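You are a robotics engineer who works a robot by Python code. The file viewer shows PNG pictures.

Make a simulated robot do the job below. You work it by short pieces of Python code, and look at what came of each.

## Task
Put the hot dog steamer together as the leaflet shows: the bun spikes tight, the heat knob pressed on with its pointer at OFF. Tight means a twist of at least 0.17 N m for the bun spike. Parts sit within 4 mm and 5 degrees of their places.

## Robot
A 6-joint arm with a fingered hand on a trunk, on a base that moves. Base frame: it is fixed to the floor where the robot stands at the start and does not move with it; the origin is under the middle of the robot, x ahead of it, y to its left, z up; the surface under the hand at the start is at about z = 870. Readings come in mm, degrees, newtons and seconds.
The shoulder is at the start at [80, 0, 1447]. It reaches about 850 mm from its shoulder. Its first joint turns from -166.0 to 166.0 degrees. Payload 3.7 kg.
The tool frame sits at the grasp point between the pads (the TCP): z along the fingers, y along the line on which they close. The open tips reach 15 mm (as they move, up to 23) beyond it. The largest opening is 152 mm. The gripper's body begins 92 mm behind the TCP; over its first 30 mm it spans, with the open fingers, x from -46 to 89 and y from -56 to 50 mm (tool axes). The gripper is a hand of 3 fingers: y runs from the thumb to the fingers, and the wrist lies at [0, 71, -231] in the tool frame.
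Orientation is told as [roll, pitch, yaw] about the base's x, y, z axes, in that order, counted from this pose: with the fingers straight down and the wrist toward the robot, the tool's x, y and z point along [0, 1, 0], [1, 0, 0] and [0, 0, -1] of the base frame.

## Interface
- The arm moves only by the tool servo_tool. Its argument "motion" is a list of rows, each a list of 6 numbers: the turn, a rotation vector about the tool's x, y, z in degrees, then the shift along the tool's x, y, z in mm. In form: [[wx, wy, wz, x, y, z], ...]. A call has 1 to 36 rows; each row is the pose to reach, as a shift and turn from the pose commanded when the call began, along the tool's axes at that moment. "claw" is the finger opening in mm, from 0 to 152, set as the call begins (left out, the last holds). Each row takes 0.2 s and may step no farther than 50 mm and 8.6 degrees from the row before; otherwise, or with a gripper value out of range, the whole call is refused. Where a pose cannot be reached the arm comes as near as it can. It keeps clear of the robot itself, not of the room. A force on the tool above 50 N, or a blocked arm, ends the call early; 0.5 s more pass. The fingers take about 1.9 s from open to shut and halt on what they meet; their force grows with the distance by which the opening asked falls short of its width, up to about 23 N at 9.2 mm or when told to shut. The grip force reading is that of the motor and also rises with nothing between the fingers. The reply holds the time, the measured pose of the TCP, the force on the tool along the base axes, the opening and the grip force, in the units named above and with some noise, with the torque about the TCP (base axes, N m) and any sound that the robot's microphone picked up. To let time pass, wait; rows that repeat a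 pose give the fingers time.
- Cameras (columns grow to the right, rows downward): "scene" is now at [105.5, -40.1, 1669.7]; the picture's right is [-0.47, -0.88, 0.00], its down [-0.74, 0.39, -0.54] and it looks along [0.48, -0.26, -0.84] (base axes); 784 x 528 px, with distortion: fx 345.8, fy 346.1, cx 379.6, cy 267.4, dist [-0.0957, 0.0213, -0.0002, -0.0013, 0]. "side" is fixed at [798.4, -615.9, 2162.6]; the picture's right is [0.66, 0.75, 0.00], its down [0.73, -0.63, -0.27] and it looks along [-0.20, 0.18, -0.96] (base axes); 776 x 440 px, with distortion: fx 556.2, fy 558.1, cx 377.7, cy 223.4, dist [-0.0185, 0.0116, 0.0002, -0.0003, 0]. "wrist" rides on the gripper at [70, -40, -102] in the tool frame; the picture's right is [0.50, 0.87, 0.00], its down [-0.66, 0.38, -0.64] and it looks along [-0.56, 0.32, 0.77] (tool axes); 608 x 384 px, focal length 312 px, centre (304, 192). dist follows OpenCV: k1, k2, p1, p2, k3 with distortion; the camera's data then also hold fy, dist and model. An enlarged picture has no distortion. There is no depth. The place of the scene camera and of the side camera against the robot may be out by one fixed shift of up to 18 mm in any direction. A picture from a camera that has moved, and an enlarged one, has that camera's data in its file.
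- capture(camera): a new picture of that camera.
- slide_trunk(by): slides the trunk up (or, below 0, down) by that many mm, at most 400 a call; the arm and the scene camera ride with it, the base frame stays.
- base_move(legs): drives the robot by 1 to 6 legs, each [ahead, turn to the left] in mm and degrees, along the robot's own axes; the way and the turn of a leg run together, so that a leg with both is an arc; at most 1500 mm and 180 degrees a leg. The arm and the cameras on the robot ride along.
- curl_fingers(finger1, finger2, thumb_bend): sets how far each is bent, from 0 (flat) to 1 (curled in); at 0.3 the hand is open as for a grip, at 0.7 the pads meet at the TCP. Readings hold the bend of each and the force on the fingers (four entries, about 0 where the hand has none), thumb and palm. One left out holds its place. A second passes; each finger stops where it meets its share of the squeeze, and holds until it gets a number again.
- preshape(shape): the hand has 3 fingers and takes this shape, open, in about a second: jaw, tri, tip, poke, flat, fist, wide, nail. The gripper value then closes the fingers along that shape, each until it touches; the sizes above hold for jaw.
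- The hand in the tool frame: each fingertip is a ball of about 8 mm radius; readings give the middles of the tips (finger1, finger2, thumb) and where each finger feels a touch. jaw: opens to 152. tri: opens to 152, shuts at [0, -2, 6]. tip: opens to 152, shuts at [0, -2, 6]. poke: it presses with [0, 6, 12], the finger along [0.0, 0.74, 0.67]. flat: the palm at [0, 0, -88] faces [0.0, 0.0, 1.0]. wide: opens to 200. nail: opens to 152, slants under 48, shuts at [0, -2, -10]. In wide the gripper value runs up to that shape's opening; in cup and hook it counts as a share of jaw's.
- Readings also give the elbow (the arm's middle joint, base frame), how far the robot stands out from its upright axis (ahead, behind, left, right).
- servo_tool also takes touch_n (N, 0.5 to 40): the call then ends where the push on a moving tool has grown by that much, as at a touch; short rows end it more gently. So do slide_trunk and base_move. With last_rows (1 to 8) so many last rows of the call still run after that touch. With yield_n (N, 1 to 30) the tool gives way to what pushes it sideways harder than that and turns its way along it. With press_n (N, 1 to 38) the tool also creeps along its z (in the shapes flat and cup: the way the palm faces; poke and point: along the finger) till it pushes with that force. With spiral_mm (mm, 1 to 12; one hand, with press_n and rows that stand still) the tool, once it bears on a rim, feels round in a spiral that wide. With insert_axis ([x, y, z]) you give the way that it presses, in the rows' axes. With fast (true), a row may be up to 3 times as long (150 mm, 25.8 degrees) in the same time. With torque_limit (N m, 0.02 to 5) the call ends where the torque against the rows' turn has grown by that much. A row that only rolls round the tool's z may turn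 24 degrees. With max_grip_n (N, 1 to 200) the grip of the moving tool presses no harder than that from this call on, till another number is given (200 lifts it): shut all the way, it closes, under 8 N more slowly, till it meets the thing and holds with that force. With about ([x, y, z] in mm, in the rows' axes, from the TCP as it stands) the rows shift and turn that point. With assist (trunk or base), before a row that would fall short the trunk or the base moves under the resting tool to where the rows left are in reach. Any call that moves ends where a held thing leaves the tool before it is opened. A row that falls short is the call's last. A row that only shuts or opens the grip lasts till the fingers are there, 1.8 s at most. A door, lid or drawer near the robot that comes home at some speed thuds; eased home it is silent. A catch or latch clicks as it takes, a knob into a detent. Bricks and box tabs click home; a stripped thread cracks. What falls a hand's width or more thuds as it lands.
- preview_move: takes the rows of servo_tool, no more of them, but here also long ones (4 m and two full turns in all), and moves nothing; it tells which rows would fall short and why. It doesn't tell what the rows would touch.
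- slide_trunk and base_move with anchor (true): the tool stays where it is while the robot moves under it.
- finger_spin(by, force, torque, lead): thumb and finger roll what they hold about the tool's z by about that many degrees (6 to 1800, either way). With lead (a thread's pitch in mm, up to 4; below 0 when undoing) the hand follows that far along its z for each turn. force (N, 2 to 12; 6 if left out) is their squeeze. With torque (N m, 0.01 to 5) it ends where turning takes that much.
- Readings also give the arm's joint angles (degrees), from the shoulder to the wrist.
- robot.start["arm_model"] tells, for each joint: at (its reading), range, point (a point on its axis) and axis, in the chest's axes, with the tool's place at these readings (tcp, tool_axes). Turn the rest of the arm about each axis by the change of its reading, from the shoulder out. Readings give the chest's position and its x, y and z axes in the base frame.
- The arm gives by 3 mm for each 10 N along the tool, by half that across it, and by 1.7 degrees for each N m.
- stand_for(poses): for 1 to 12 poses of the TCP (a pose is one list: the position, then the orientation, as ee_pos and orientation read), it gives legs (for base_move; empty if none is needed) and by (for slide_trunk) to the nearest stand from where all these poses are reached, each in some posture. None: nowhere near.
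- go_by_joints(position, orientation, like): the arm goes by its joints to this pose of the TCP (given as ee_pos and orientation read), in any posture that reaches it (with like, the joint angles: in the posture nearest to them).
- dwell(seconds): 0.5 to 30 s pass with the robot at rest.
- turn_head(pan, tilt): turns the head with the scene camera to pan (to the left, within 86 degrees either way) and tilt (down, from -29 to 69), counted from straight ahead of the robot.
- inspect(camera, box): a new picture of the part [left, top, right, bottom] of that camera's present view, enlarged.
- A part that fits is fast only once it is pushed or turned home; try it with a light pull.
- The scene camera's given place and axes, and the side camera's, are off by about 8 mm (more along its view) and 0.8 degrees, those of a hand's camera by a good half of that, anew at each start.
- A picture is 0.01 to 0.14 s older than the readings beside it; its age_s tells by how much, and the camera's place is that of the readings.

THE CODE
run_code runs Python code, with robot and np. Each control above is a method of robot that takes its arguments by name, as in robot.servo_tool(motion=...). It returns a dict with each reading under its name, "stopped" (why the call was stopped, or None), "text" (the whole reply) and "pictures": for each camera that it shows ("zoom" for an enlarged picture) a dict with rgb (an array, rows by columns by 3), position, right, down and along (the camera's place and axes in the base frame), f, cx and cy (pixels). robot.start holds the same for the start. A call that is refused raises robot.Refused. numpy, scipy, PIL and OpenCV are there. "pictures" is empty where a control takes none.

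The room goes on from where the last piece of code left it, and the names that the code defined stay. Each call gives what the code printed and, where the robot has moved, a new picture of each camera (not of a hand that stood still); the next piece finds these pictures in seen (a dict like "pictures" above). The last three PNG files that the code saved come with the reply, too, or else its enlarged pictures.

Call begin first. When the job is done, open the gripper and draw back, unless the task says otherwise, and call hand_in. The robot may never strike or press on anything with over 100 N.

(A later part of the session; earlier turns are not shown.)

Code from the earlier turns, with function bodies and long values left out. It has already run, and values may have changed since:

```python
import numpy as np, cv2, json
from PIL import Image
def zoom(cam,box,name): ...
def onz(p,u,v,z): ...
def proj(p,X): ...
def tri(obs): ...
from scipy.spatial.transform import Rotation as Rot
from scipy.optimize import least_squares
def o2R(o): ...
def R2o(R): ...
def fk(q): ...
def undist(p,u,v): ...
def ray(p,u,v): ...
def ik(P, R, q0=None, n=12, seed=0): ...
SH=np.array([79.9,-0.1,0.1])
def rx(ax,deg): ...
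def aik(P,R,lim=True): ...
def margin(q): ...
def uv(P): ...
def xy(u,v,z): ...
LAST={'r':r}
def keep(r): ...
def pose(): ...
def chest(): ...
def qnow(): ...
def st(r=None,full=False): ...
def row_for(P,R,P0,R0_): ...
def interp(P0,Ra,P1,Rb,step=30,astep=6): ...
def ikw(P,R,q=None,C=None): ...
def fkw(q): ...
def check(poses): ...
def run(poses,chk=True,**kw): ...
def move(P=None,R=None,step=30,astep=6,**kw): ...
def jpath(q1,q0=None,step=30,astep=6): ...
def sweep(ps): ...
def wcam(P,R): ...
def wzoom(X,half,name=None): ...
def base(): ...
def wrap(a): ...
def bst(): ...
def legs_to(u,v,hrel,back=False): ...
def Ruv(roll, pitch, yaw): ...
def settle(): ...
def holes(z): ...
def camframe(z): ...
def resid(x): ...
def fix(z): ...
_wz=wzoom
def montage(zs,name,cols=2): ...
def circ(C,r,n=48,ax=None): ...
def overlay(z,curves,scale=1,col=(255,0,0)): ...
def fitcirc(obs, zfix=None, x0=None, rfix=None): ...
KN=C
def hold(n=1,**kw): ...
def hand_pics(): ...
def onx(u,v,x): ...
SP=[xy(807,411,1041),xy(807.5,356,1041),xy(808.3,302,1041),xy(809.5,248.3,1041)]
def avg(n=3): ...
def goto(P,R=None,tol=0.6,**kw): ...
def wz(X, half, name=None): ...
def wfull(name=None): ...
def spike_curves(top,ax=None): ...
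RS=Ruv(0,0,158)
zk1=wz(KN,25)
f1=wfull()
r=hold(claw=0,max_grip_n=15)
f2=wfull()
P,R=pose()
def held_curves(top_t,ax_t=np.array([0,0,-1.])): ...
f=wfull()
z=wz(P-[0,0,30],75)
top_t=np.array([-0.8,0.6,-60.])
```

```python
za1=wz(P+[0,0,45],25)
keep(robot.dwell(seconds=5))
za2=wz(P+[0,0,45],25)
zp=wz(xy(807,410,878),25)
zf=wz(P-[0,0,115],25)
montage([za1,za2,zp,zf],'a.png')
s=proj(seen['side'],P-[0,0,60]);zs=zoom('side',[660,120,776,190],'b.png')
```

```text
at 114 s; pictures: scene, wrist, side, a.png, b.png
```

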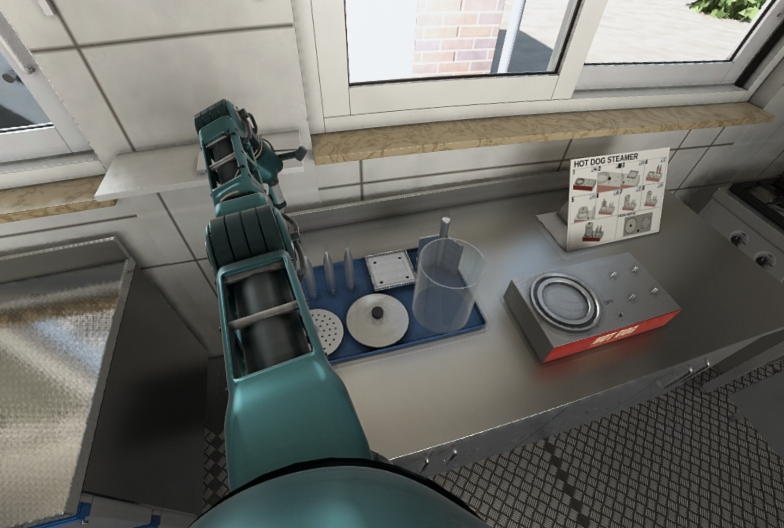

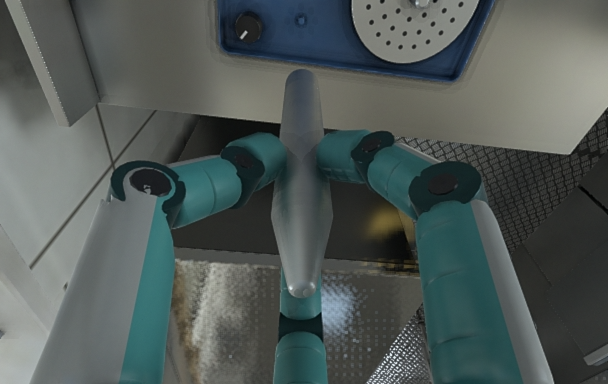

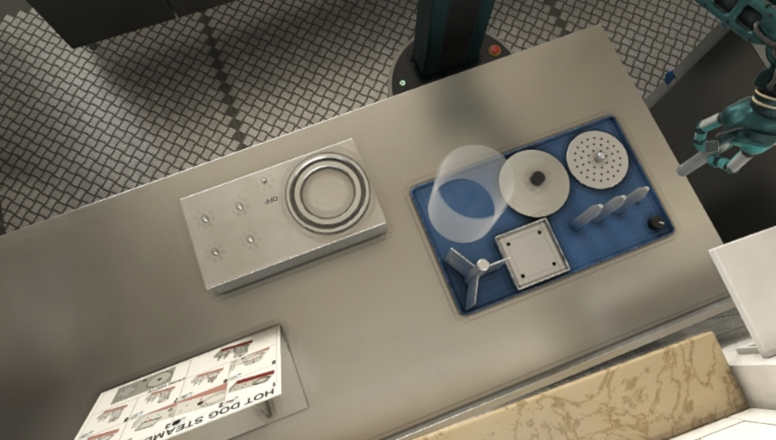

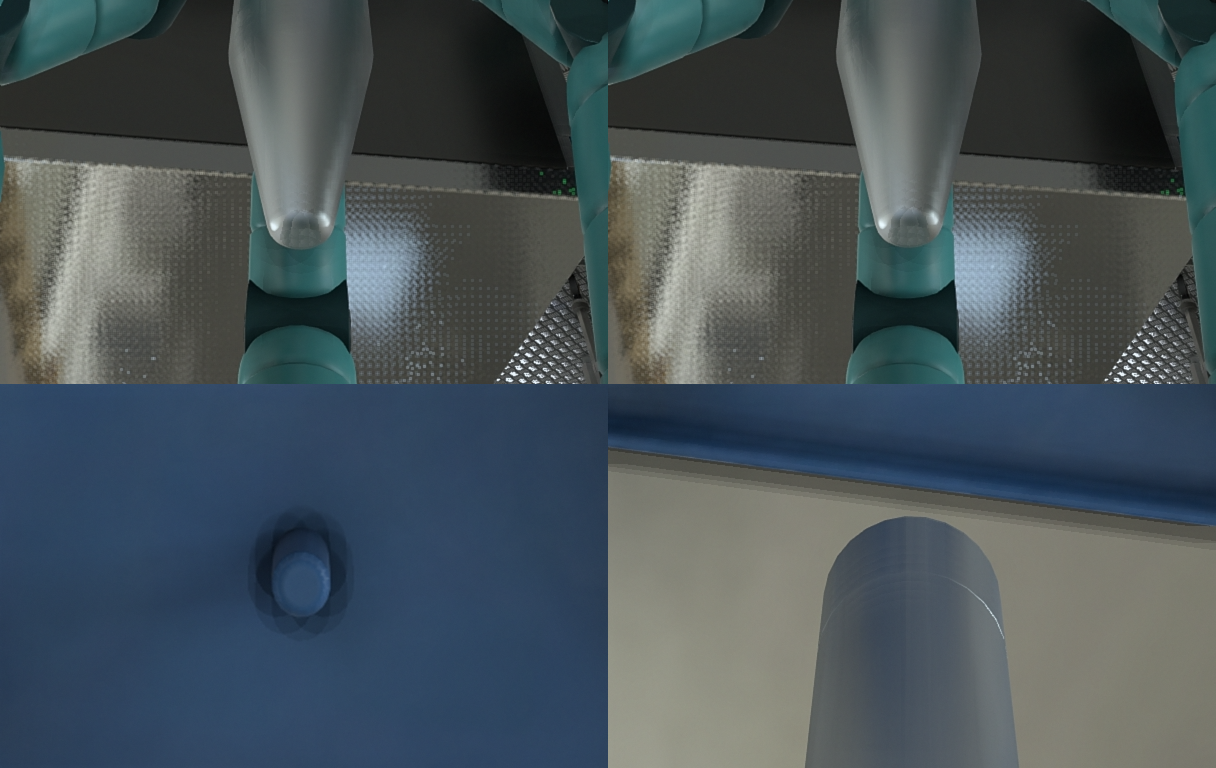

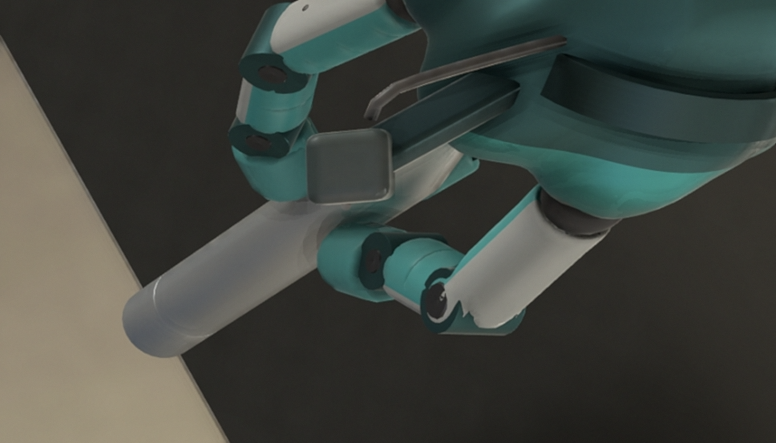

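```python
r=hold(2,claw=0,max_grip_n=200);avg();st()
def edge_pt(g,p,n,w=10,sm=3):
    # strongest edge along normal n about p
    t=np.arange(-w,w+0.01,0.25);tn=np.array([-n[1],n[0]])
    pts=p[None,None,:]+t[:,None,None]*n+np.arange(-sm,sm+1)[None,:,None]*tn-0.5
    v=cv2.remap(g,pts[...,0].astype(np.float32),pts[...,1].astype(np.float32),cv2.INTER_LINEAR).mean(1)
    d=np.linalg.norm((v[6:]-v[:-6]).reshape(len(t)-6,-1),axis=1);i=d.argmax()
    return p+n*t[i+3],d[i]
def line_dist(z,p,A,a):
    o,d=ray(z,*p);n=np.cross(d,a);return abs((A-o)@n)/np.linalg.norm(n)
P,R=pose()
ztip=wz(P+[0,0,45],25);zft=wz(P-[0,0,105],32)
montage([ztip,zft],'a.png')
print(uv(onz(zp,301,579-384,888)),uv(onz(zp,301,579-384,884)))
for zc_ in (zp,): print('peg dia',np.linalg.norm(onz(zp,273,590-384,886)-onz(zp,330,590-384,886)))
```

```text
t 116.0 stop None | P [899.7, 100.4, 1206.2] uv [807.6 409.1] o [0.0, -0.4, 137.6] F [0.0, -0.01, -1.84] T [-0.003, 0.0, -0.003] gap 17.3 gf 23.1 ff [18.9, 23.4, 0.0, 0.0, 19.3, 0.0]
   extra {'mean force': [0.0, -0.01, -1.84], 'touch': [[9.4, 5.3, 6.2], [-12.2, 7.1, 5.7], [-0.8, -10.5, 5.5]]}
[805.72 409.7  888.  ] [805.61 410.5  884.  ]
peg dia 7.406131420482823
at 116 s; pictures: scene, wrist, side, a.png
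```

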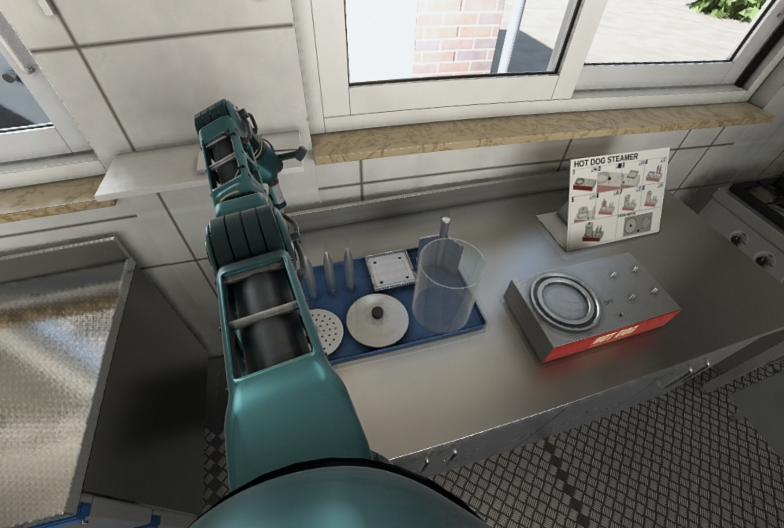

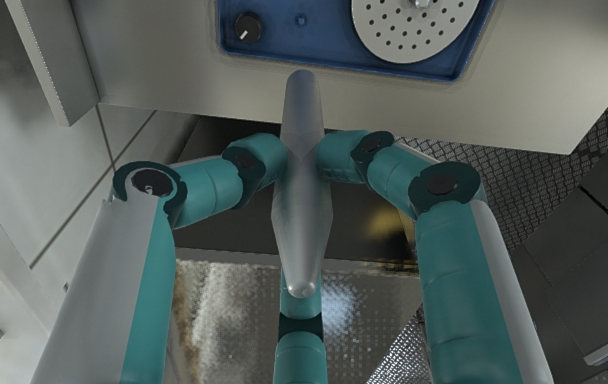

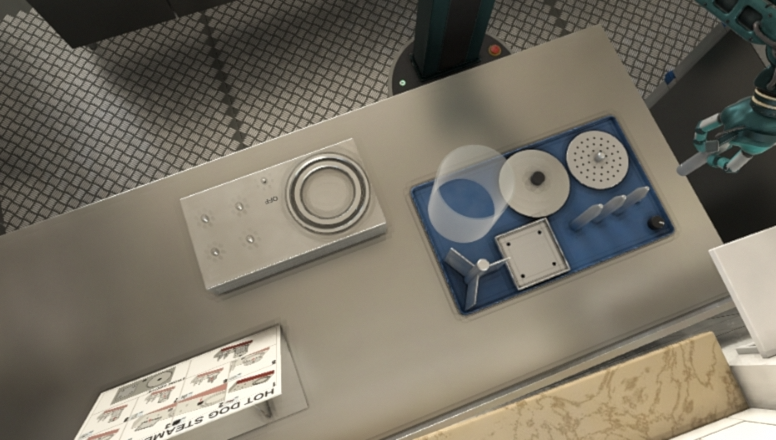

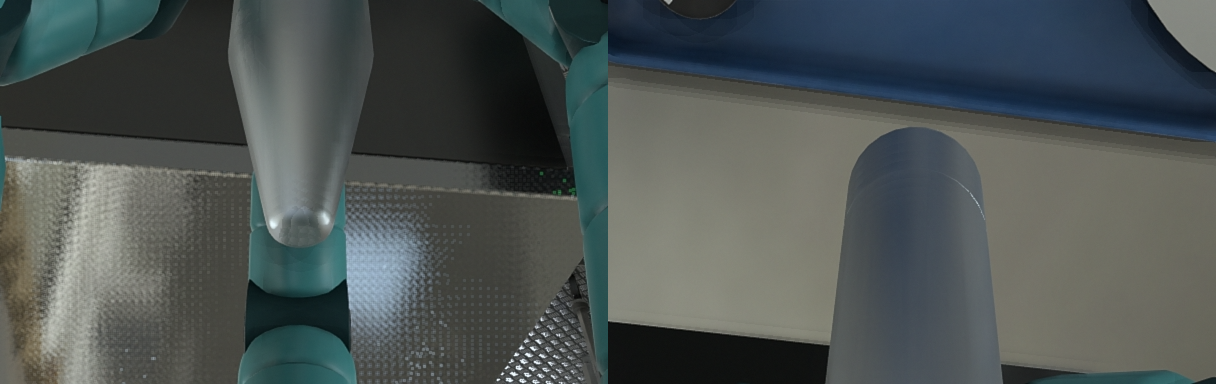

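```python
def edges(z,p0,p1,n=8,w=6):
    g=cv2.GaussianBlur(z['rgb'].astype(np.float32),(0,0),0.8);p0=np.array(p0,float);p1=np.array(p1,float)
    t=(p1-p0)/np.linalg.norm(p1-p0);nn=np.array([-t[1],t[0]])
    return [(z,edge_pt(g,p0+(p1-p0)*k/(n-1),nn,w)[0]) for k in range(n)]
def grip_centre():
    T=np.array(LAST['r']['fingertips'])
    A=2*(T[1:,:2]-T[0,:2]);b=(T[1:,:2]**2).sum(1)-(T[0,:2]**2).sum();c=np.linalg.solve(A,b)
    return np.r_[c,T[:,2].mean()],np.linalg.norm(T[0,:2]-c)
E=edges(ztip,(234,8),(229,45),4)+edges(ztip,(369,8),(373,45),4)+edges(zft,(846-608,225),(829-608,365))+edges(zft,(986-608,230),(998-608,360))
gc,gr=grip_centre();print(gc,gr)
def res(x):
    a=R@np.array([x[0],x[1],1]);a/=np.linalg.norm(a);A=P+R@np.array([x[2],x[3],gc[2]])
    return np.r_[[line_dist(z,p,A,a)-x[4] for z,p in E],0.3*(x[2:4]-gc[:2])]
o=least_squares(res,[0,0,0,0,12.5]);print(np.degrees(o.x[:2]),o.x[2:],np.abs(o.fun).max())
a=R@np.array([o.x[0],o.x[1],1]);a/=np.linalg.norm(a);A=P+R@np.array([o.x[2],o.x[3],gc[2]])
def along_axis(z,p,A,a,off=0):
    # axial place where the ray meets the cylinder of radius off (near side)
    o_,d=ray(z,*p);w=o_-A;dp=d-(d@a)*a;wp=w-(w@a)*a
    t0=-(wp@dp)/(dp@dp);m=np.linalg.norm(wp+t0*dp);t=t0-np.sqrt(max(0,off**2-m**2))/np.linalg.norm(dp)
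    return (w+t*d)@a
print('tip',along_axis(ztip,(300,233),A,a),'foot',along_axis(zft,(915-608,127),A,a,o.x[4]),'taper',along_axis(ztip,(229,56),A,a))
```

```text
[-1.14  1.67  6.13] 16.391337666448184
[-0.51  0.39] [-0.76  2.33 12.09] 0.1979577592639606
tip -55.35438128171427 foot 114.55948665145071 taper -23.747582015799537
at 116 s; pictures: none, as the robot has not moved
```

```python
def shoulder():
    c,A=chest();return c+A@SH
def radial(P):
    d=uv(P-shoulder());return np.degrees(np.arctan2(d[1],d[0]))
def Rrad(P,off=152): return Ruv(0,0,radial(P)+off)
def polar(P1,R1,step=25,astep=5,**kw):
    P0,Ra=pose();S=shoulder();d0=P0-S;d1=P1-S
    r0,r1=np.hypot(*d0[:2]),np.hypot(*d1[:2]);t0=np.arctan2(d0[1],d0[0]);t1=t0+np.radians(wrap(np.degrees(np.arctan2(d1[1],d1[0])-t0)))
    rv=Rot.from_matrix(Ra.T@R1).as_rotvec()
    L=np.linalg.norm([r1-r0,max(r0,r1)*(t1-t0),P1[2]-P0[2]])
    n=int(max(2,np.ceil(L/step),np.ceil(np.degrees(np.linalg.norm(rv))/astep)))
    ps=[]
    for k in range(1,n+1):
        s=k/n;rr=r0+(r1-r0)*s;tt=t0+(t1-t0)*s
        ps.append((np.array([S[0]+rr*np.cos(tt),S[1]+rr*np.sin(tt),P0[2]+(P1[2]-P0[2])*s]),Ra@Rot.from_rotvec(rv*s).as_matrix()))
    return run(ps,**kw)
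ST=[xy(450,-60,870),xy(450,40,870)]
st(move(xy(740,400,1150),RS,step=20))
st(move(xy(660,350,1100),Ruv(0,0,153),step=20))
T=ST[0]+[0,0,170]
st(polar(T,Rrad(T)));avg();st();bst()
r=move(T-[0,0,35],step=10);avg();st()
r=move(T-[0,0,60],step=1.5,touch_n=2);st(r);avg();st()
```

```text
t 117.5 stop None | P [832.6, 115.4, 1151.3] uv [739.5 399.7] o [-0.2, 0.2, 137.5] F [0.3, 0.9, -2.1] T [-0.01, -0.01, 0.02] gap 17.3 gf 22.9 ff [18.6, 23.2, 0.0, 0.1, 19.1, 0.0]
   extra {'touch': [[9.8, 6.6, 5.5], [-12.2, 7.5, 5.9], [-0.7, -10.8, 6.3]], "joints allow a turn about the tool's z of": [60.0, -20.0]}
t 119.2 stop None | P [740.6, 96.6, 1100.4] uv [659.9 349.8] o [-0.2, -0.1, 132.5] F [0.4, -0.6, -1.5] T [0.0, -0.05, -0.01] gap 17.3 gf 22.6 ff [18.4, 23.2, 0.0, 0.1, 19.0, 0.0]
   extra {'touch': [[9.5, 6.1, 5.6], [-12.5, 6.7, 5.8], [-1.2, -10.3, 6.1]], "joints allow a turn about the tool's z of": [60.0, -20.0]}
t 123.8 stop None | P [398.7, -212.3, 1040.7] uv [447.8 -59.2] o [0.1, 0.1, 78.8] F [0.3, 0.8, -1.7] T [-0.01, -0.02, -0.01] gap 17.3 gf 23.5 ff [18.0, 22.8, 0.0, 0.0, 18.8, 0.0]
   extra {'touch': [[10.3, 6.1, 5.4], [-11.9, 7.3, 5.7], [-1.5, -10.8, 6.1]], "joints allow a turn about the tool's z of": [70.0, -20.0]}
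t 125.3 stop None | P [399.7, -212.3, 1040.93] uv [448.7 -58.9] o [0.1, 0.2, 78.8] F [-0.04, -0.06, -1.68] T [-0.017, -0.023, 0.01] gap 17.3 gf 22.8 ff [17.8, 22.7, 0.1, 0.0, 18.9, 0.0]
   extra {'mean force': [-0.04, -0.06, -1.68], 'touch': [[10.7, 6.7, 6.0], [-12.0, 6.5, 6.0], [0.3, -11.2, 6.5]]}
base uv [ 70.3 338.2] head rel 1.1 chest z 1463.4000000000003 q [  49.6   27.7   90.9  -20.4  -83.4 -152. ]
t 128.2 stop None | P [400.8, -214.93, 1003.87] uv [450.7 -61. ] o [0.1, 0.2, 78.8] F [-0.09, 0.1, -1.47] T [0.007, 0.013, -0.003] gap 18.5 gf 22.9 ff [18.1, 24.1, 0.0, 0.0, 18.5, 0.0]
   extra {'mean force': [-0.09, 0.1, -1.47], 'touch': [[10.1, 6.1, 5.9], [-12.2, 6.3, 5.6], [-1.6, -11.0, 5.6]]}
t 131.9 stop stopped in row 16: the force on the tool changed by as much as was asked; the commanded pose now lies on the row's line, as far along as the tool got | P [400.5, -213.7, 985.6] uv [450.  -59.9] o [0.1, 0.1, 78.8] F [-0.2, 0.5, -1.6] T [-0.07, 0.02, 0.02] gap 18.5 gf 23.2 ff [18.5, 24.1, 0.0, 0.0, 18.5, 0.0]
   extra {'touch': [[10.0, 6.0, 5.1], [-11.8, 6.7, 5.5], [-0.3, -10.8, 5.4]], "joints allow a turn about the tool's z of": [110.0, -20.0], 'stopped in row 16': "the force on the tool changed by as much as was asked; the commanded pose now lies on the row's line, as far along as the tool got"}
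t 133.4 stop None | P [400.5, -213.9, 985.67] uv [450.  -60.1] o [0.1, 0.2, 78.8] F [0.14, 0.01, -1.87] T [0.01, 0.0, -0.007] gap 18.6 gf 23.5 ff [18.5, 23.9, 0.1, 0.0, 18.4, 0.0]
   extra {'mean force': [0.14, 0.01, -1.87], 'touch': [[10.3, 6.3, 4.6], [-12.0, 7.4, 6.2], [-0.9, -11.4, 5.2]]}
at 133 s; pictures: scene, wrist, side
```

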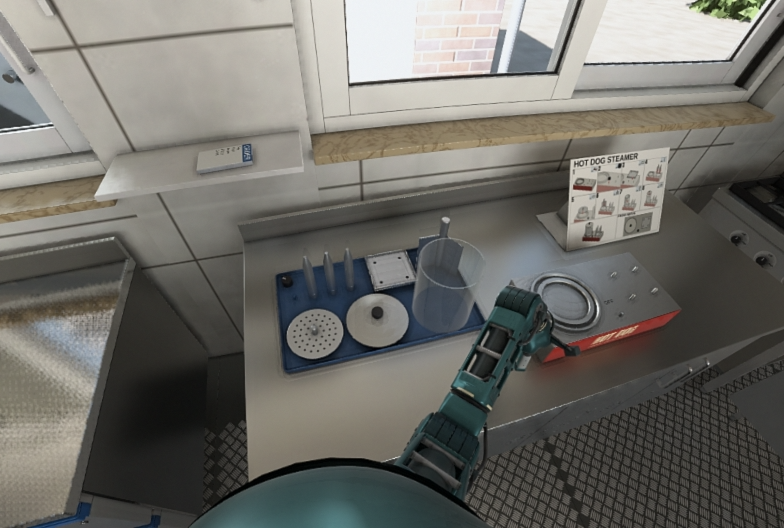

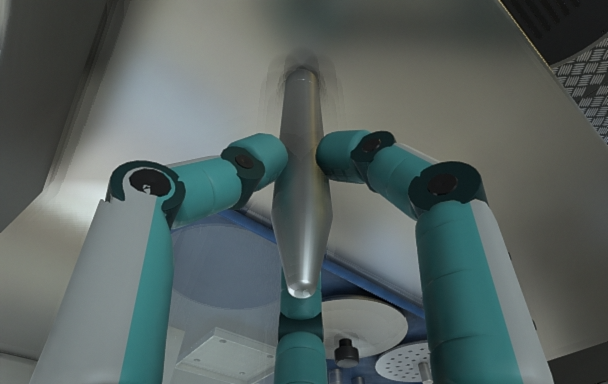

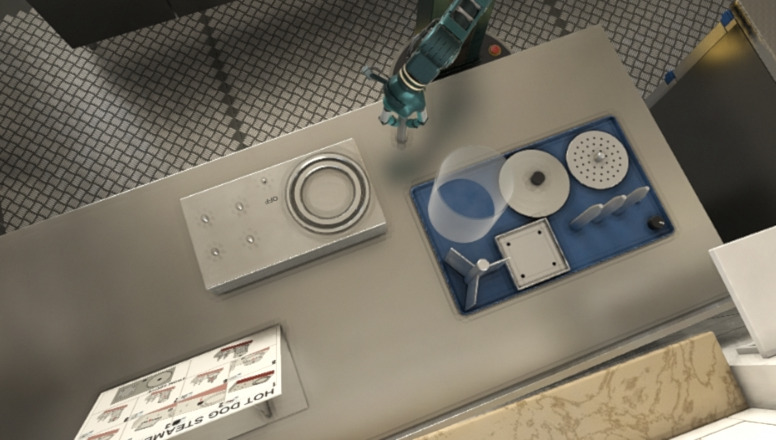

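```python
def rel(d,n=1,still=0,**kw):
    # shift d (base frame) from the commanded pose
    P,R=pose();t=R.T@np.array(d,float)
    rows=[[0,0,0]+[float(x) for x in t*k/n] for k in range(1,n+1)]
    return keep(robot.servo_tool(motion=rows+[rows[-1]]*still,**kw))
def feel_down(fz,step=0.5,nmax=12):
    for i in range(nmax):
        rel([0,0,-step]);avg(2);r=LAST['r'];print('  z',r['ee_pos'][2],r['mean force'],r['wrist_torque'])
        if r['mean force'][2]>fz: return True
    return False
feel_down(-0.3)
```

```text
z 986.3 [0.37, -0.22, -0.32] [-0.01, 0.02, 0.005]
  z 986.15 [0.14, -0.28, 2.18] [-0.02, -0.015, 0.0]
at 137 s; pictures: scene, wrist, side
```

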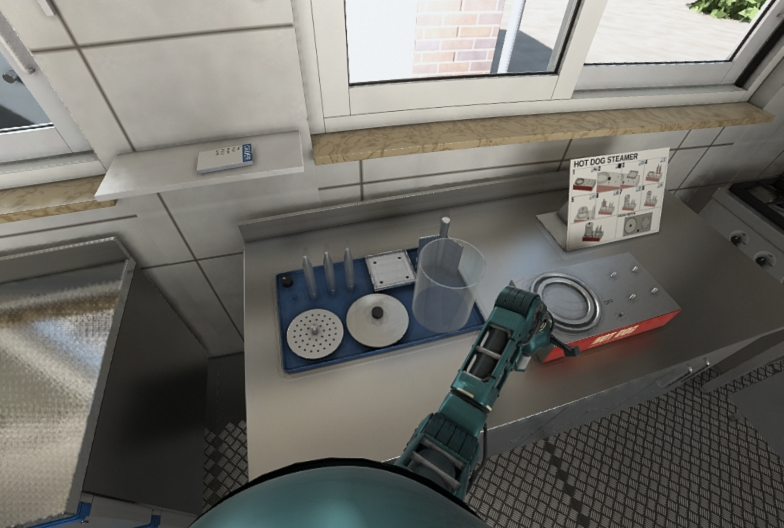

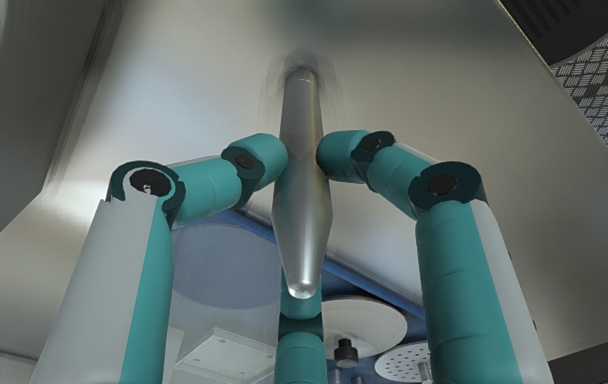

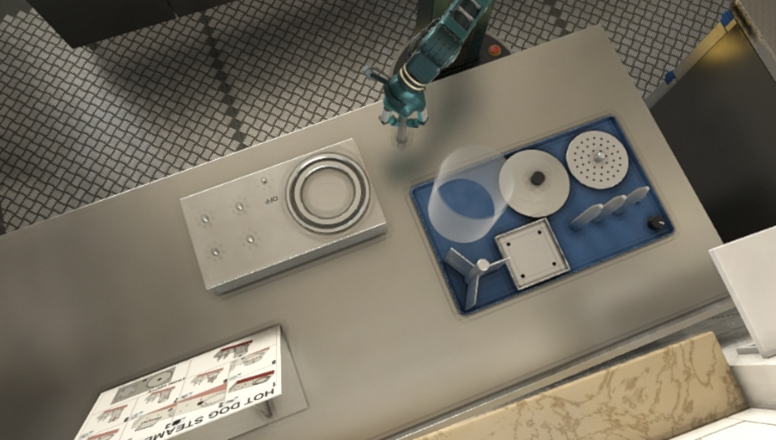

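```python
rel([0,0,0.4])
st(hold(3,claw=0,max_grip_n=3))
st(hold(3,claw=27));st(hold(3,claw=45));avg();st()
fA=wfull();keep(robot.dwell(seconds=1.5));fB=wfull()
P,R=pose();z=wz(P+[0,0,45],25)
montage([fA,fB,z],'a.png')
```

```text
t 138.7 stop None | P [401.2, -213.5, 987.0] uv [450.6 -59.5] o [0.2, 0.3, 78.6] F [0.0, -0.2, 3.2] T [0.01, 0.01, 0.05] gap 16.8 gf 3.6 ff [4.0, 5.7, 0.0, 0.1, 3.9, 0.0]
   extra {'mean force': [0.18, -0.37, 1.67], 'touch': [[10.8, 5.9, 5.9], [-11.8, 6.2, 6.4], [-1.4, -10.1, 7.4]], "joints allow a turn about the tool's z of": [110.0, -20.0]}
t 140.8 stop None | P [401.1, -213.6, 986.9] uv [450.5 -59.6] o [0.2, 0.3, 78.6] F [-0.2, -0.2, -0.2] T [-0.02, -0.03, 0.03] gap 26.1 gf 0.1 ff [0.0, 0.1, 0.0, 0.0, 0.1, 0.0]
   extra {'mean force': [0.06, 0.23, 0.2], "joints allow a turn about the tool's z of": [110.0, -20.0]}
t 142.0 stop None | P [401.2, -213.6, 987.0] uv [450.6 -59.6] o [0.2, 0.3, 78.6] F [-0.6, 0.3, -0.4] T [0.01, 0.0, 0.01] gap 43.7 gf 0.0 ff [0.0, 0.0, 0.0, 0.1, 0.1, 0.0]
   extra {'mean force': [0.09, 0.03, -0.04], "joints allow a turn about the tool's z of": [110.0, -20.0]}
t 143.6 stop None | P [401.13, -213.6, 987.0] uv [450.5 -59.6] o [0.2, 0.3, 78.6] F [-0.19, 0.11, 0.35] T [0.027, -0.013, 0.0] gap 43.7 gf 0.0 ff [0.0, 0.0, 0.0, 0.0, 0.0, 0.0]
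   extra {'mean force': [-0.19, 0.11, 0.35]}
at 145 s; pictures: scene, wrist, side, a.png
```

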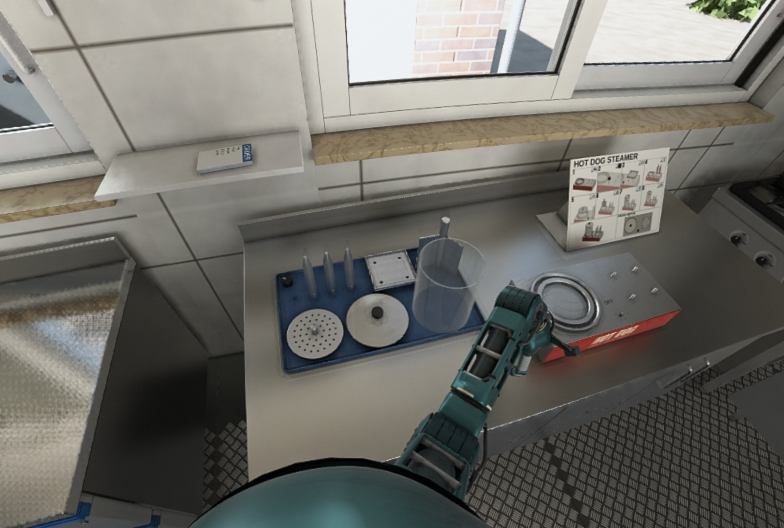

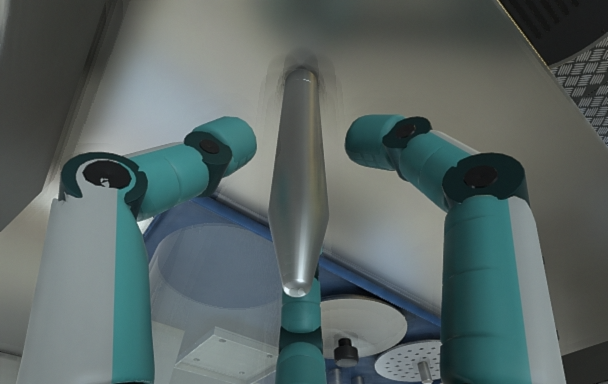

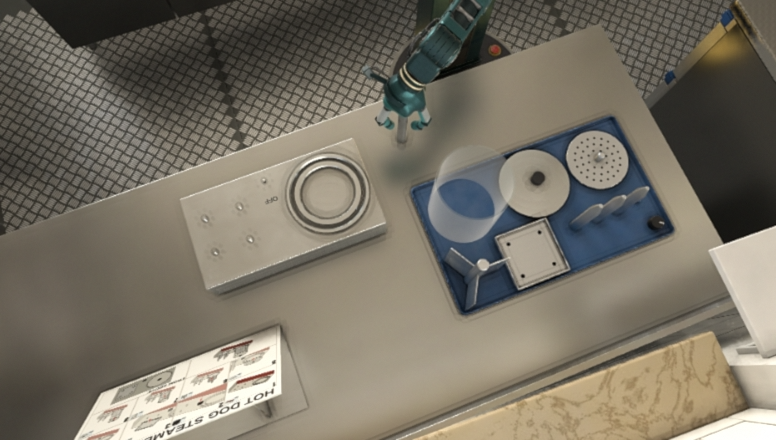

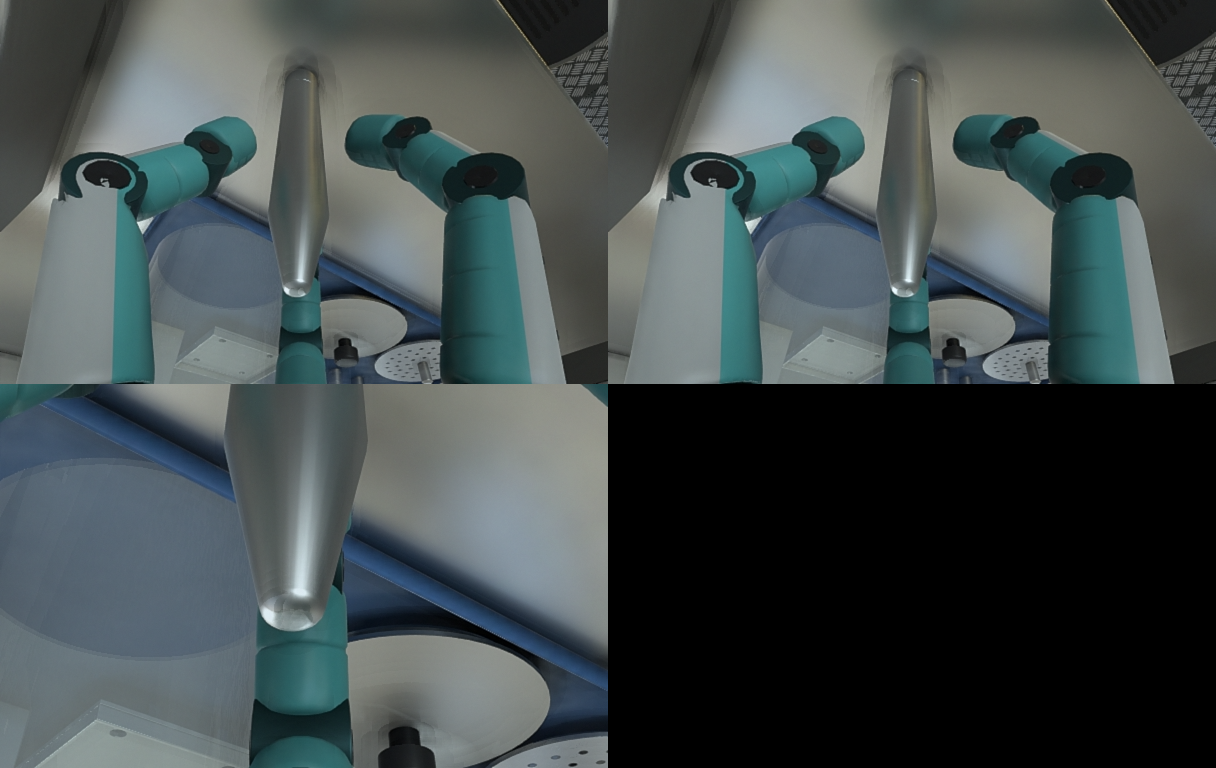

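```python
ZC=865.7
STG=[onz(z,292,612-384,ZC+170)];print(uv(STG[0]))
P,R=pose();st(move(P+[0,0,115],step=12))
def to_tray_hover(X,R):
    st(polar(xy(720,uv(X)[1],1130),R))
    c=chest()[0][2]
    st(keep(robot.slide_trunk(by=float(1345-c),anchor=True)))
    st(move(X+[0,0,80],R))
    st(goto(X+[0,0,40],R))
to_tray_hover(SP[1],RS)
z=wz(SP[1]-[0,0,50],70)
def spike_curves(top,ax=None):
    a=np.array([0,0,1.]) if ax is None else ax
    return [circ(top,3.5,ax=ax),circ(top-32*a,12,ax=ax),circ(top-170*a,12,ax=ax)]
Image.fromarray(overlay(z,spike_curves(SP[1])+spike_curves(SP[2]),2)).save('a.png')
```

```text
[ 450.94  -59.04 1035.7 ]
t 147.4 stop None | P [399.4, -212.8, 1100.2] uv [448.6 -59.5] o [0.1, 0.3, 78.6] F [0.2, -0.3, -0.1] T [-0.02, -0.01, 0.01] gap 43.7 gf 0.1 ff [0.1, 0.0, 0.1, 0.0, 0.0, 0.0]
   extra {"joints allow a turn about the tool's z of": [60.0, -10.0]}
t 152.6 stop None | P [799.5, 78.3, 1130.3] uv [721.4 353.3] o [0.3, -0.3, 137.3] F [-0.2, 0.1, -0.9] T [-0.03, -0.03, -0.02] gap 43.7 gf 0.0 ff [0.1, 0.0, 0.1, 0.0, 0.0, 0.1]
   extra {"joints allow a turn about the tool's z of": [80.0, -10.0]}
t 154.9 stop None | P [799.1, 78.3, 1130.9] uv [721.1 353.2] o [0.2, -0.3, 137.3] F [0.4, -0.2, 0.6] T [-0.01, 0.02, 0.01] gap 43.7 gf 0.1 ff [0.1, 0.1, 0.0, 0.0, 0.0, 0.0]
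t 156.3 stop None | P [879.3, 51.8, 1121.2] uv [805.5 356.5] o [-0.3, 0.2, 137.9] F [0.6, 0.0, -0.3] T [-0.02, -0.02, -0.01] gap 43.7 gf 0.0 ff [0.1, 0.0, 0.2, 0.0, 0.0, 0.1]
   extra {"joints allow a turn about the tool's z of": [20.0, -10.0]}
t 163.0 stop None | P [881.4, 49.17, 1080.23] uv [808.4 354.7] o [0.3, 0.0, 137.4] F [-0.29, -0.08, -0.06] T [0.01, 0.013, -0.017] gap 43.7 gf 0.0 ff [0.1, 0.0, 0.0, 0.0, 0.0, 0.1]
   extra {'mean force': [-0.29, -0.08, -0.06]}
at 163 s; pictures: scene, wrist, side, a.png
```

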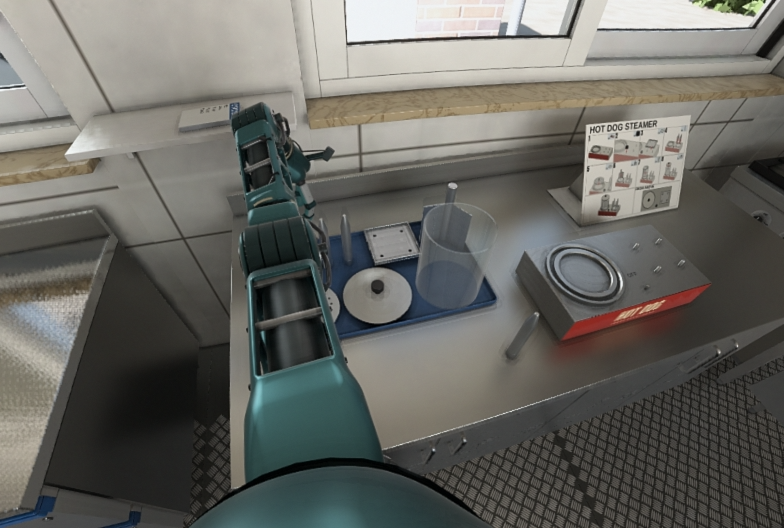

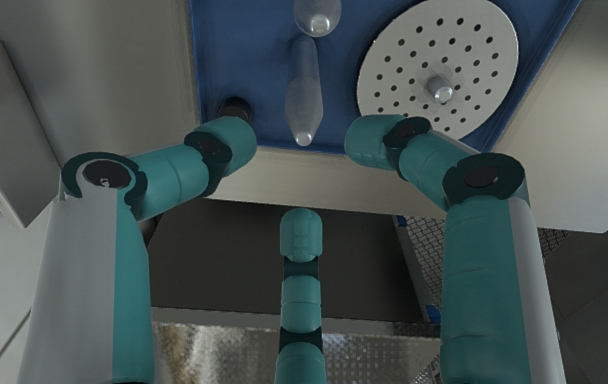

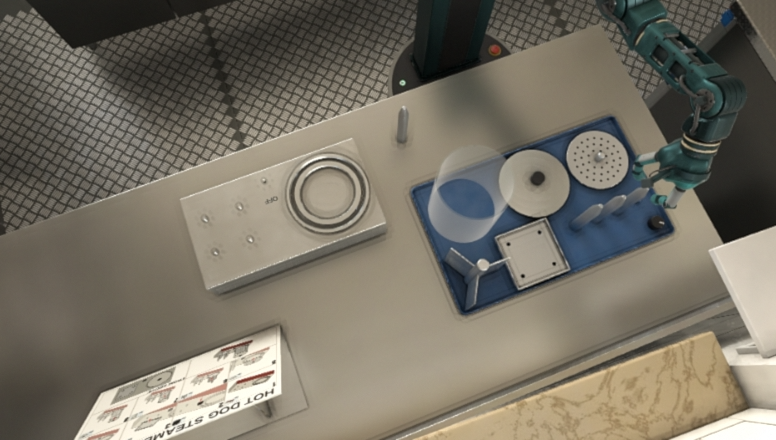

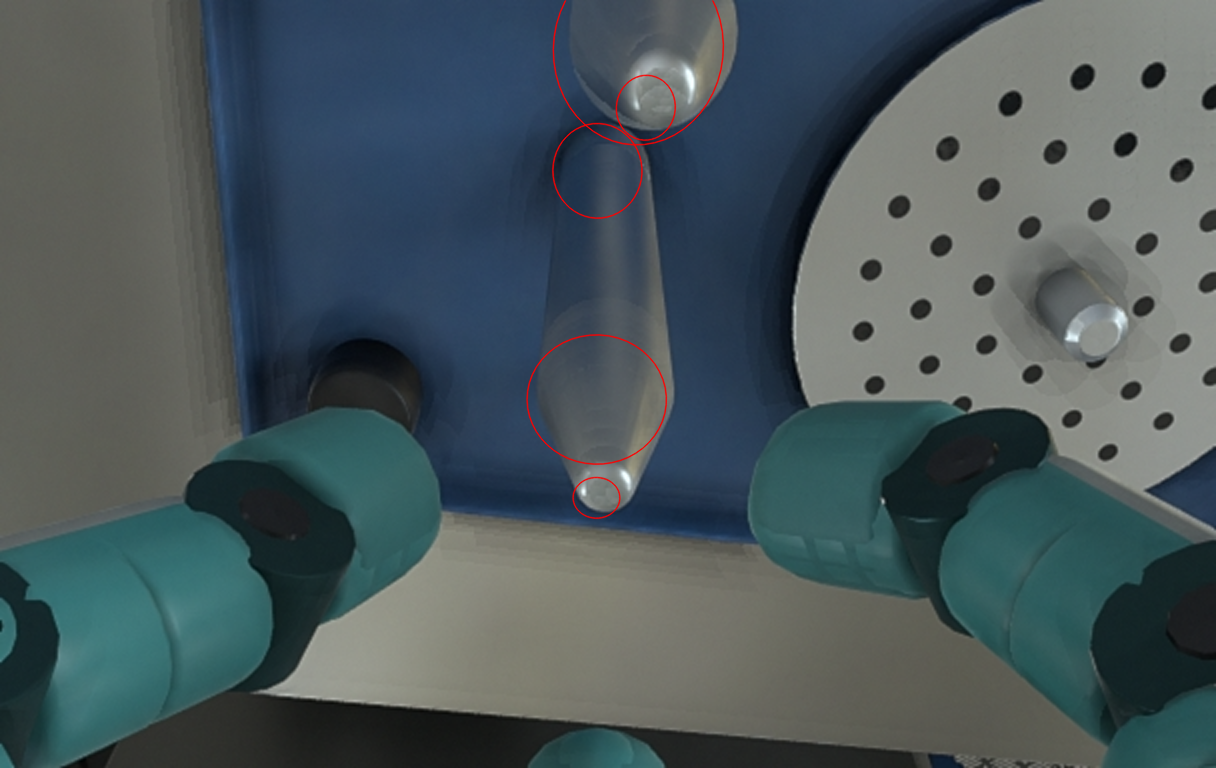

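```python
SP[1]=onz(z,302,246.5,1039.5);SP[2]=onz(z,329,47,1039.5);print(uv(SP[1]),uv(SP[2]))
def grab_tray_spike(X):
    P,R=pose();d=X-P;d[2]=0;rel(d);avg();st()
    r=keep(robot.slide_trunk(by=float(978-pose()[0][2]),touch_n=3));avg();st()
    assert not r['stopped']
    f1=wfull()
    hold(3,claw=0,max_grip_n=6);r=hold(8,claw=0,max_grip_n=200);avg();st()
    f2=wfull()
    for k in range(4):
        r=keep(robot.slide_trunk(by=5,touch_n=8));avg(1);print('  ',LAST['r']['ee_pos'],LAST['r']['mean force'],LAST['r']['wrist_torque'],r['stopped'])
    f3=wfull()
    montage([f1,f2,f3],'a.png')
grab_tray_spike(SP[1])
```

```text
[ 805.99  355.33 1039.5 ] [ 807.02  300.6  1039.5 ]
t 165.0 stop None | P [879.73, 51.53, 1081.57] uv [806.  356.4] o [0.3, 0.0, 137.4] F [0.02, -0.17, 0.06] T [-0.003, -0.003, 0.003] gap 43.7 gf 0.0 ff [0.0, 0.0, 0.0, 0.0, 0.0, 0.0]
   extra {'mean force': [0.02, -0.17, 0.06]}
t 173.6 stop None | P [881.37, 52.0, 977.97] uv [807.3 357.4] o [0.3, 0.0, 137.4] F [-0.17, 0.18, -0.11] T [-0.0, -0.01, -0.013] gap 43.7 gf 0.1 ff [0.0, 0.1, 0.0, 0.0, 0.0, 0.1]
   extra {'mean force': [-0.17, 0.18, -0.11]}
t 178.6 stop None | P [880.1, 51.0, 976.3] uv [806.5 356. ] o [0.3, 0.0, 137.4] F [0.14, -0.44, -0.12] T [0.003, 0.023, -0.007] gap 18.2 gf 16.1 ff [14.1, 13.7, 0.0, 0.1, 14.4, 0.1]
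   extra {'mean force': [0.14, -0.44, -0.12], 'touch': [[8.9, 6.0, 6.0], [-13.1, 7.3, 5.0], [-0.1, -10.4, 5.6]]}
   [879.3, 50.2, 980.9] [0.31, -0.03, -1.58] [-0.06, -0.02, -0.03] None
   [879.6, 50.7, 986.7] [0.34, -0.33, -1.68] [-0.01, -0.02, -0.02] None
   [880.4, 51.7, 992.9] [0.17, -0.12, -1.93] [0.0, 0.03, 0.01] None
   [879.8, 51.5, 996.3] [0.27, -0.32, -1.74] [-0.01, -0.02, 0.02] None
at 185 s; pictures: scene, wrist, side, a.png
```

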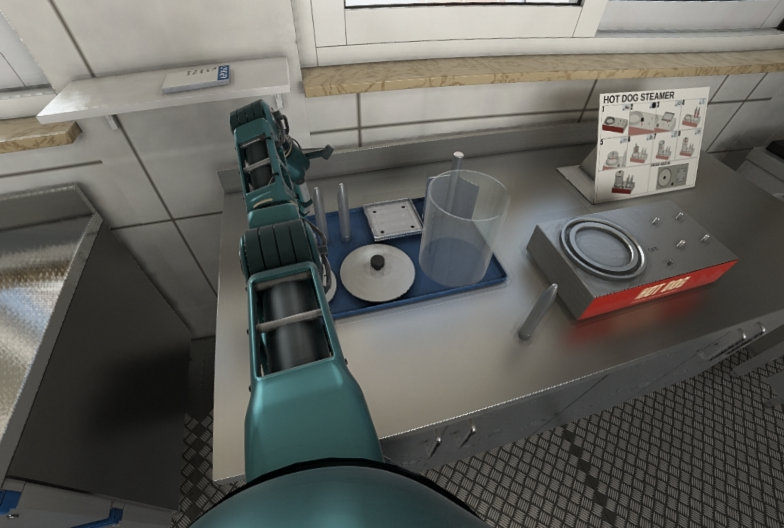

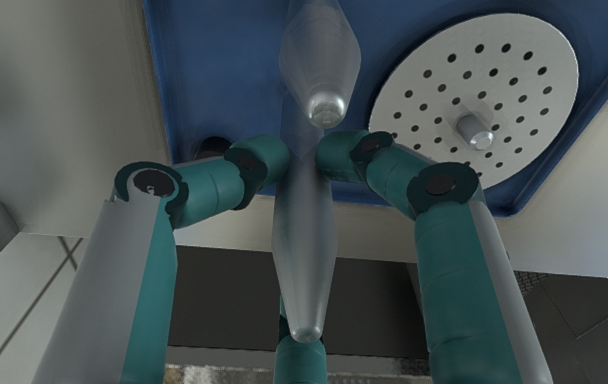

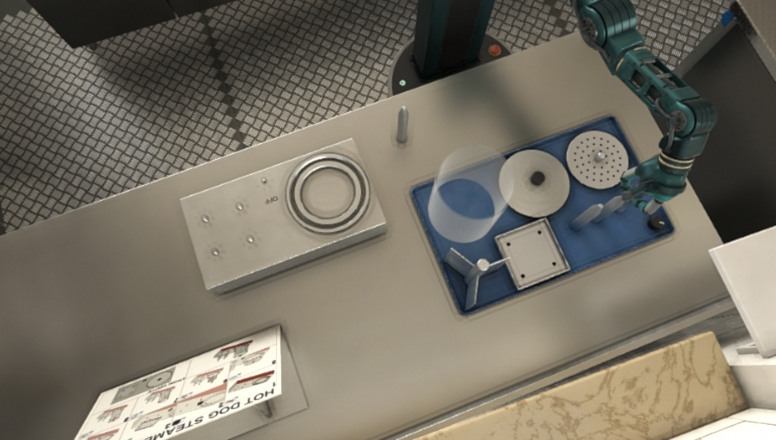

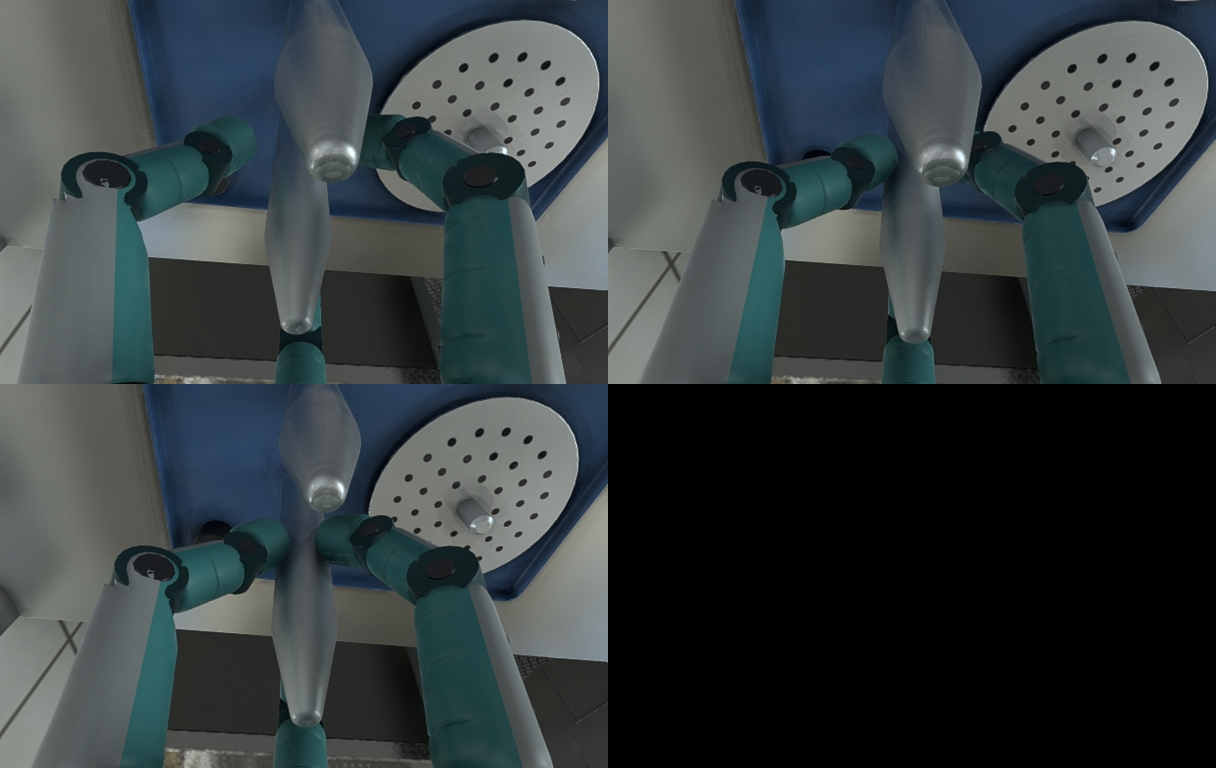

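```python
def carry_stage(X,foot=108):
    r=keep(robot.slide_trunk(by=float(1465-chest()[0][2]),touch_n=10));st(r);assert not r['stopped']
    v=uv(pose()[0])[1]
    f0=wfull()
    move(xy(740,v,1150),RS,step=15)
    T=xy(660,max(v-30,280),1100);move(T,Rrad(T),step=15)
    T=X.copy();T[2]=ZC+foot+50
    r=polar(T,Rrad(T),step=20);assert not r['stopped']
    avg();move(T-[0,0,35],Rrad(T),step=8);avg();st()
    r=move(T-[0,0,58],step=1.2,touch_n=2);avg(2);st();assert r['stopped']
    if LAST['r']['mean force'][2]<-0.8: feel_down(-0.8,nmax=6)
    f1=wfull();montage([f0,f1],'a.png')
def release():
    hold(3,claw=0,max_grip_n=3);hold(3,claw=27);hold(3,claw=45);avg();st()
carry_stage(xy(450,45,0))
```

```text
t 198.4 stop None | P [879.8, 51.4, 1204.2] uv [806.1 356.3] o [0.3, 0.0, 137.4] F [-0.6, 0.5, -0.9] T [-0.02, 0.01, 0.03] gap 18.3 gf 23.3 ff [19.7, 22.1, 0.1, 0.0, 21.0, 0.0]
   extra {'touch': [[9.7, 6.3, 6.1], [-13.5, 6.4, 5.1], [-0.2, -9.6, 6.5]]}
t 210.9 stop None | P [436.7, -115.2, 991.2] uv [449.4  45. ] o [0.0, 0.0, 87.1] F [-0.06, 0.01, -1.8] T [-0.01, 0.023, -0.027] gap 18.4 gf 23.3 ff [19.8, 22.8, 0.1, 0.0, 20.8, 0.0]
   extra {'mean force': [-0.06, 0.01, -1.8], 'touch': [[8.4, 5.7, 5.8], [-12.5, 6.2, 4.8], [-0.3, -9.7, 6.2]]}
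t 215.9 stop None | P [438.45, -114.7, 972.0] uv [450.9  46.1] o [0.05, 0.0, 87.1] F [0.01, 0.36, -1.6] T [0.01, -0.02, -0.01] gap 18.4 gf 23.1 ff [19.7, 22.8, 0.1, 0.0, 20.8, 0.0]
   extra {'mean force': [0.01, 0.36, -1.6], 'touch': [[8.8, 6.0, 6.1], [-11.7, 7.0, 5.2], [-0.5, -10.9, 5.0]]}
  z 972.9 [0.46, -0.38, -0.3] [0.0, -0.035, 0.015]
at 218 s; pictures: scene, wrist, side, a.png
```

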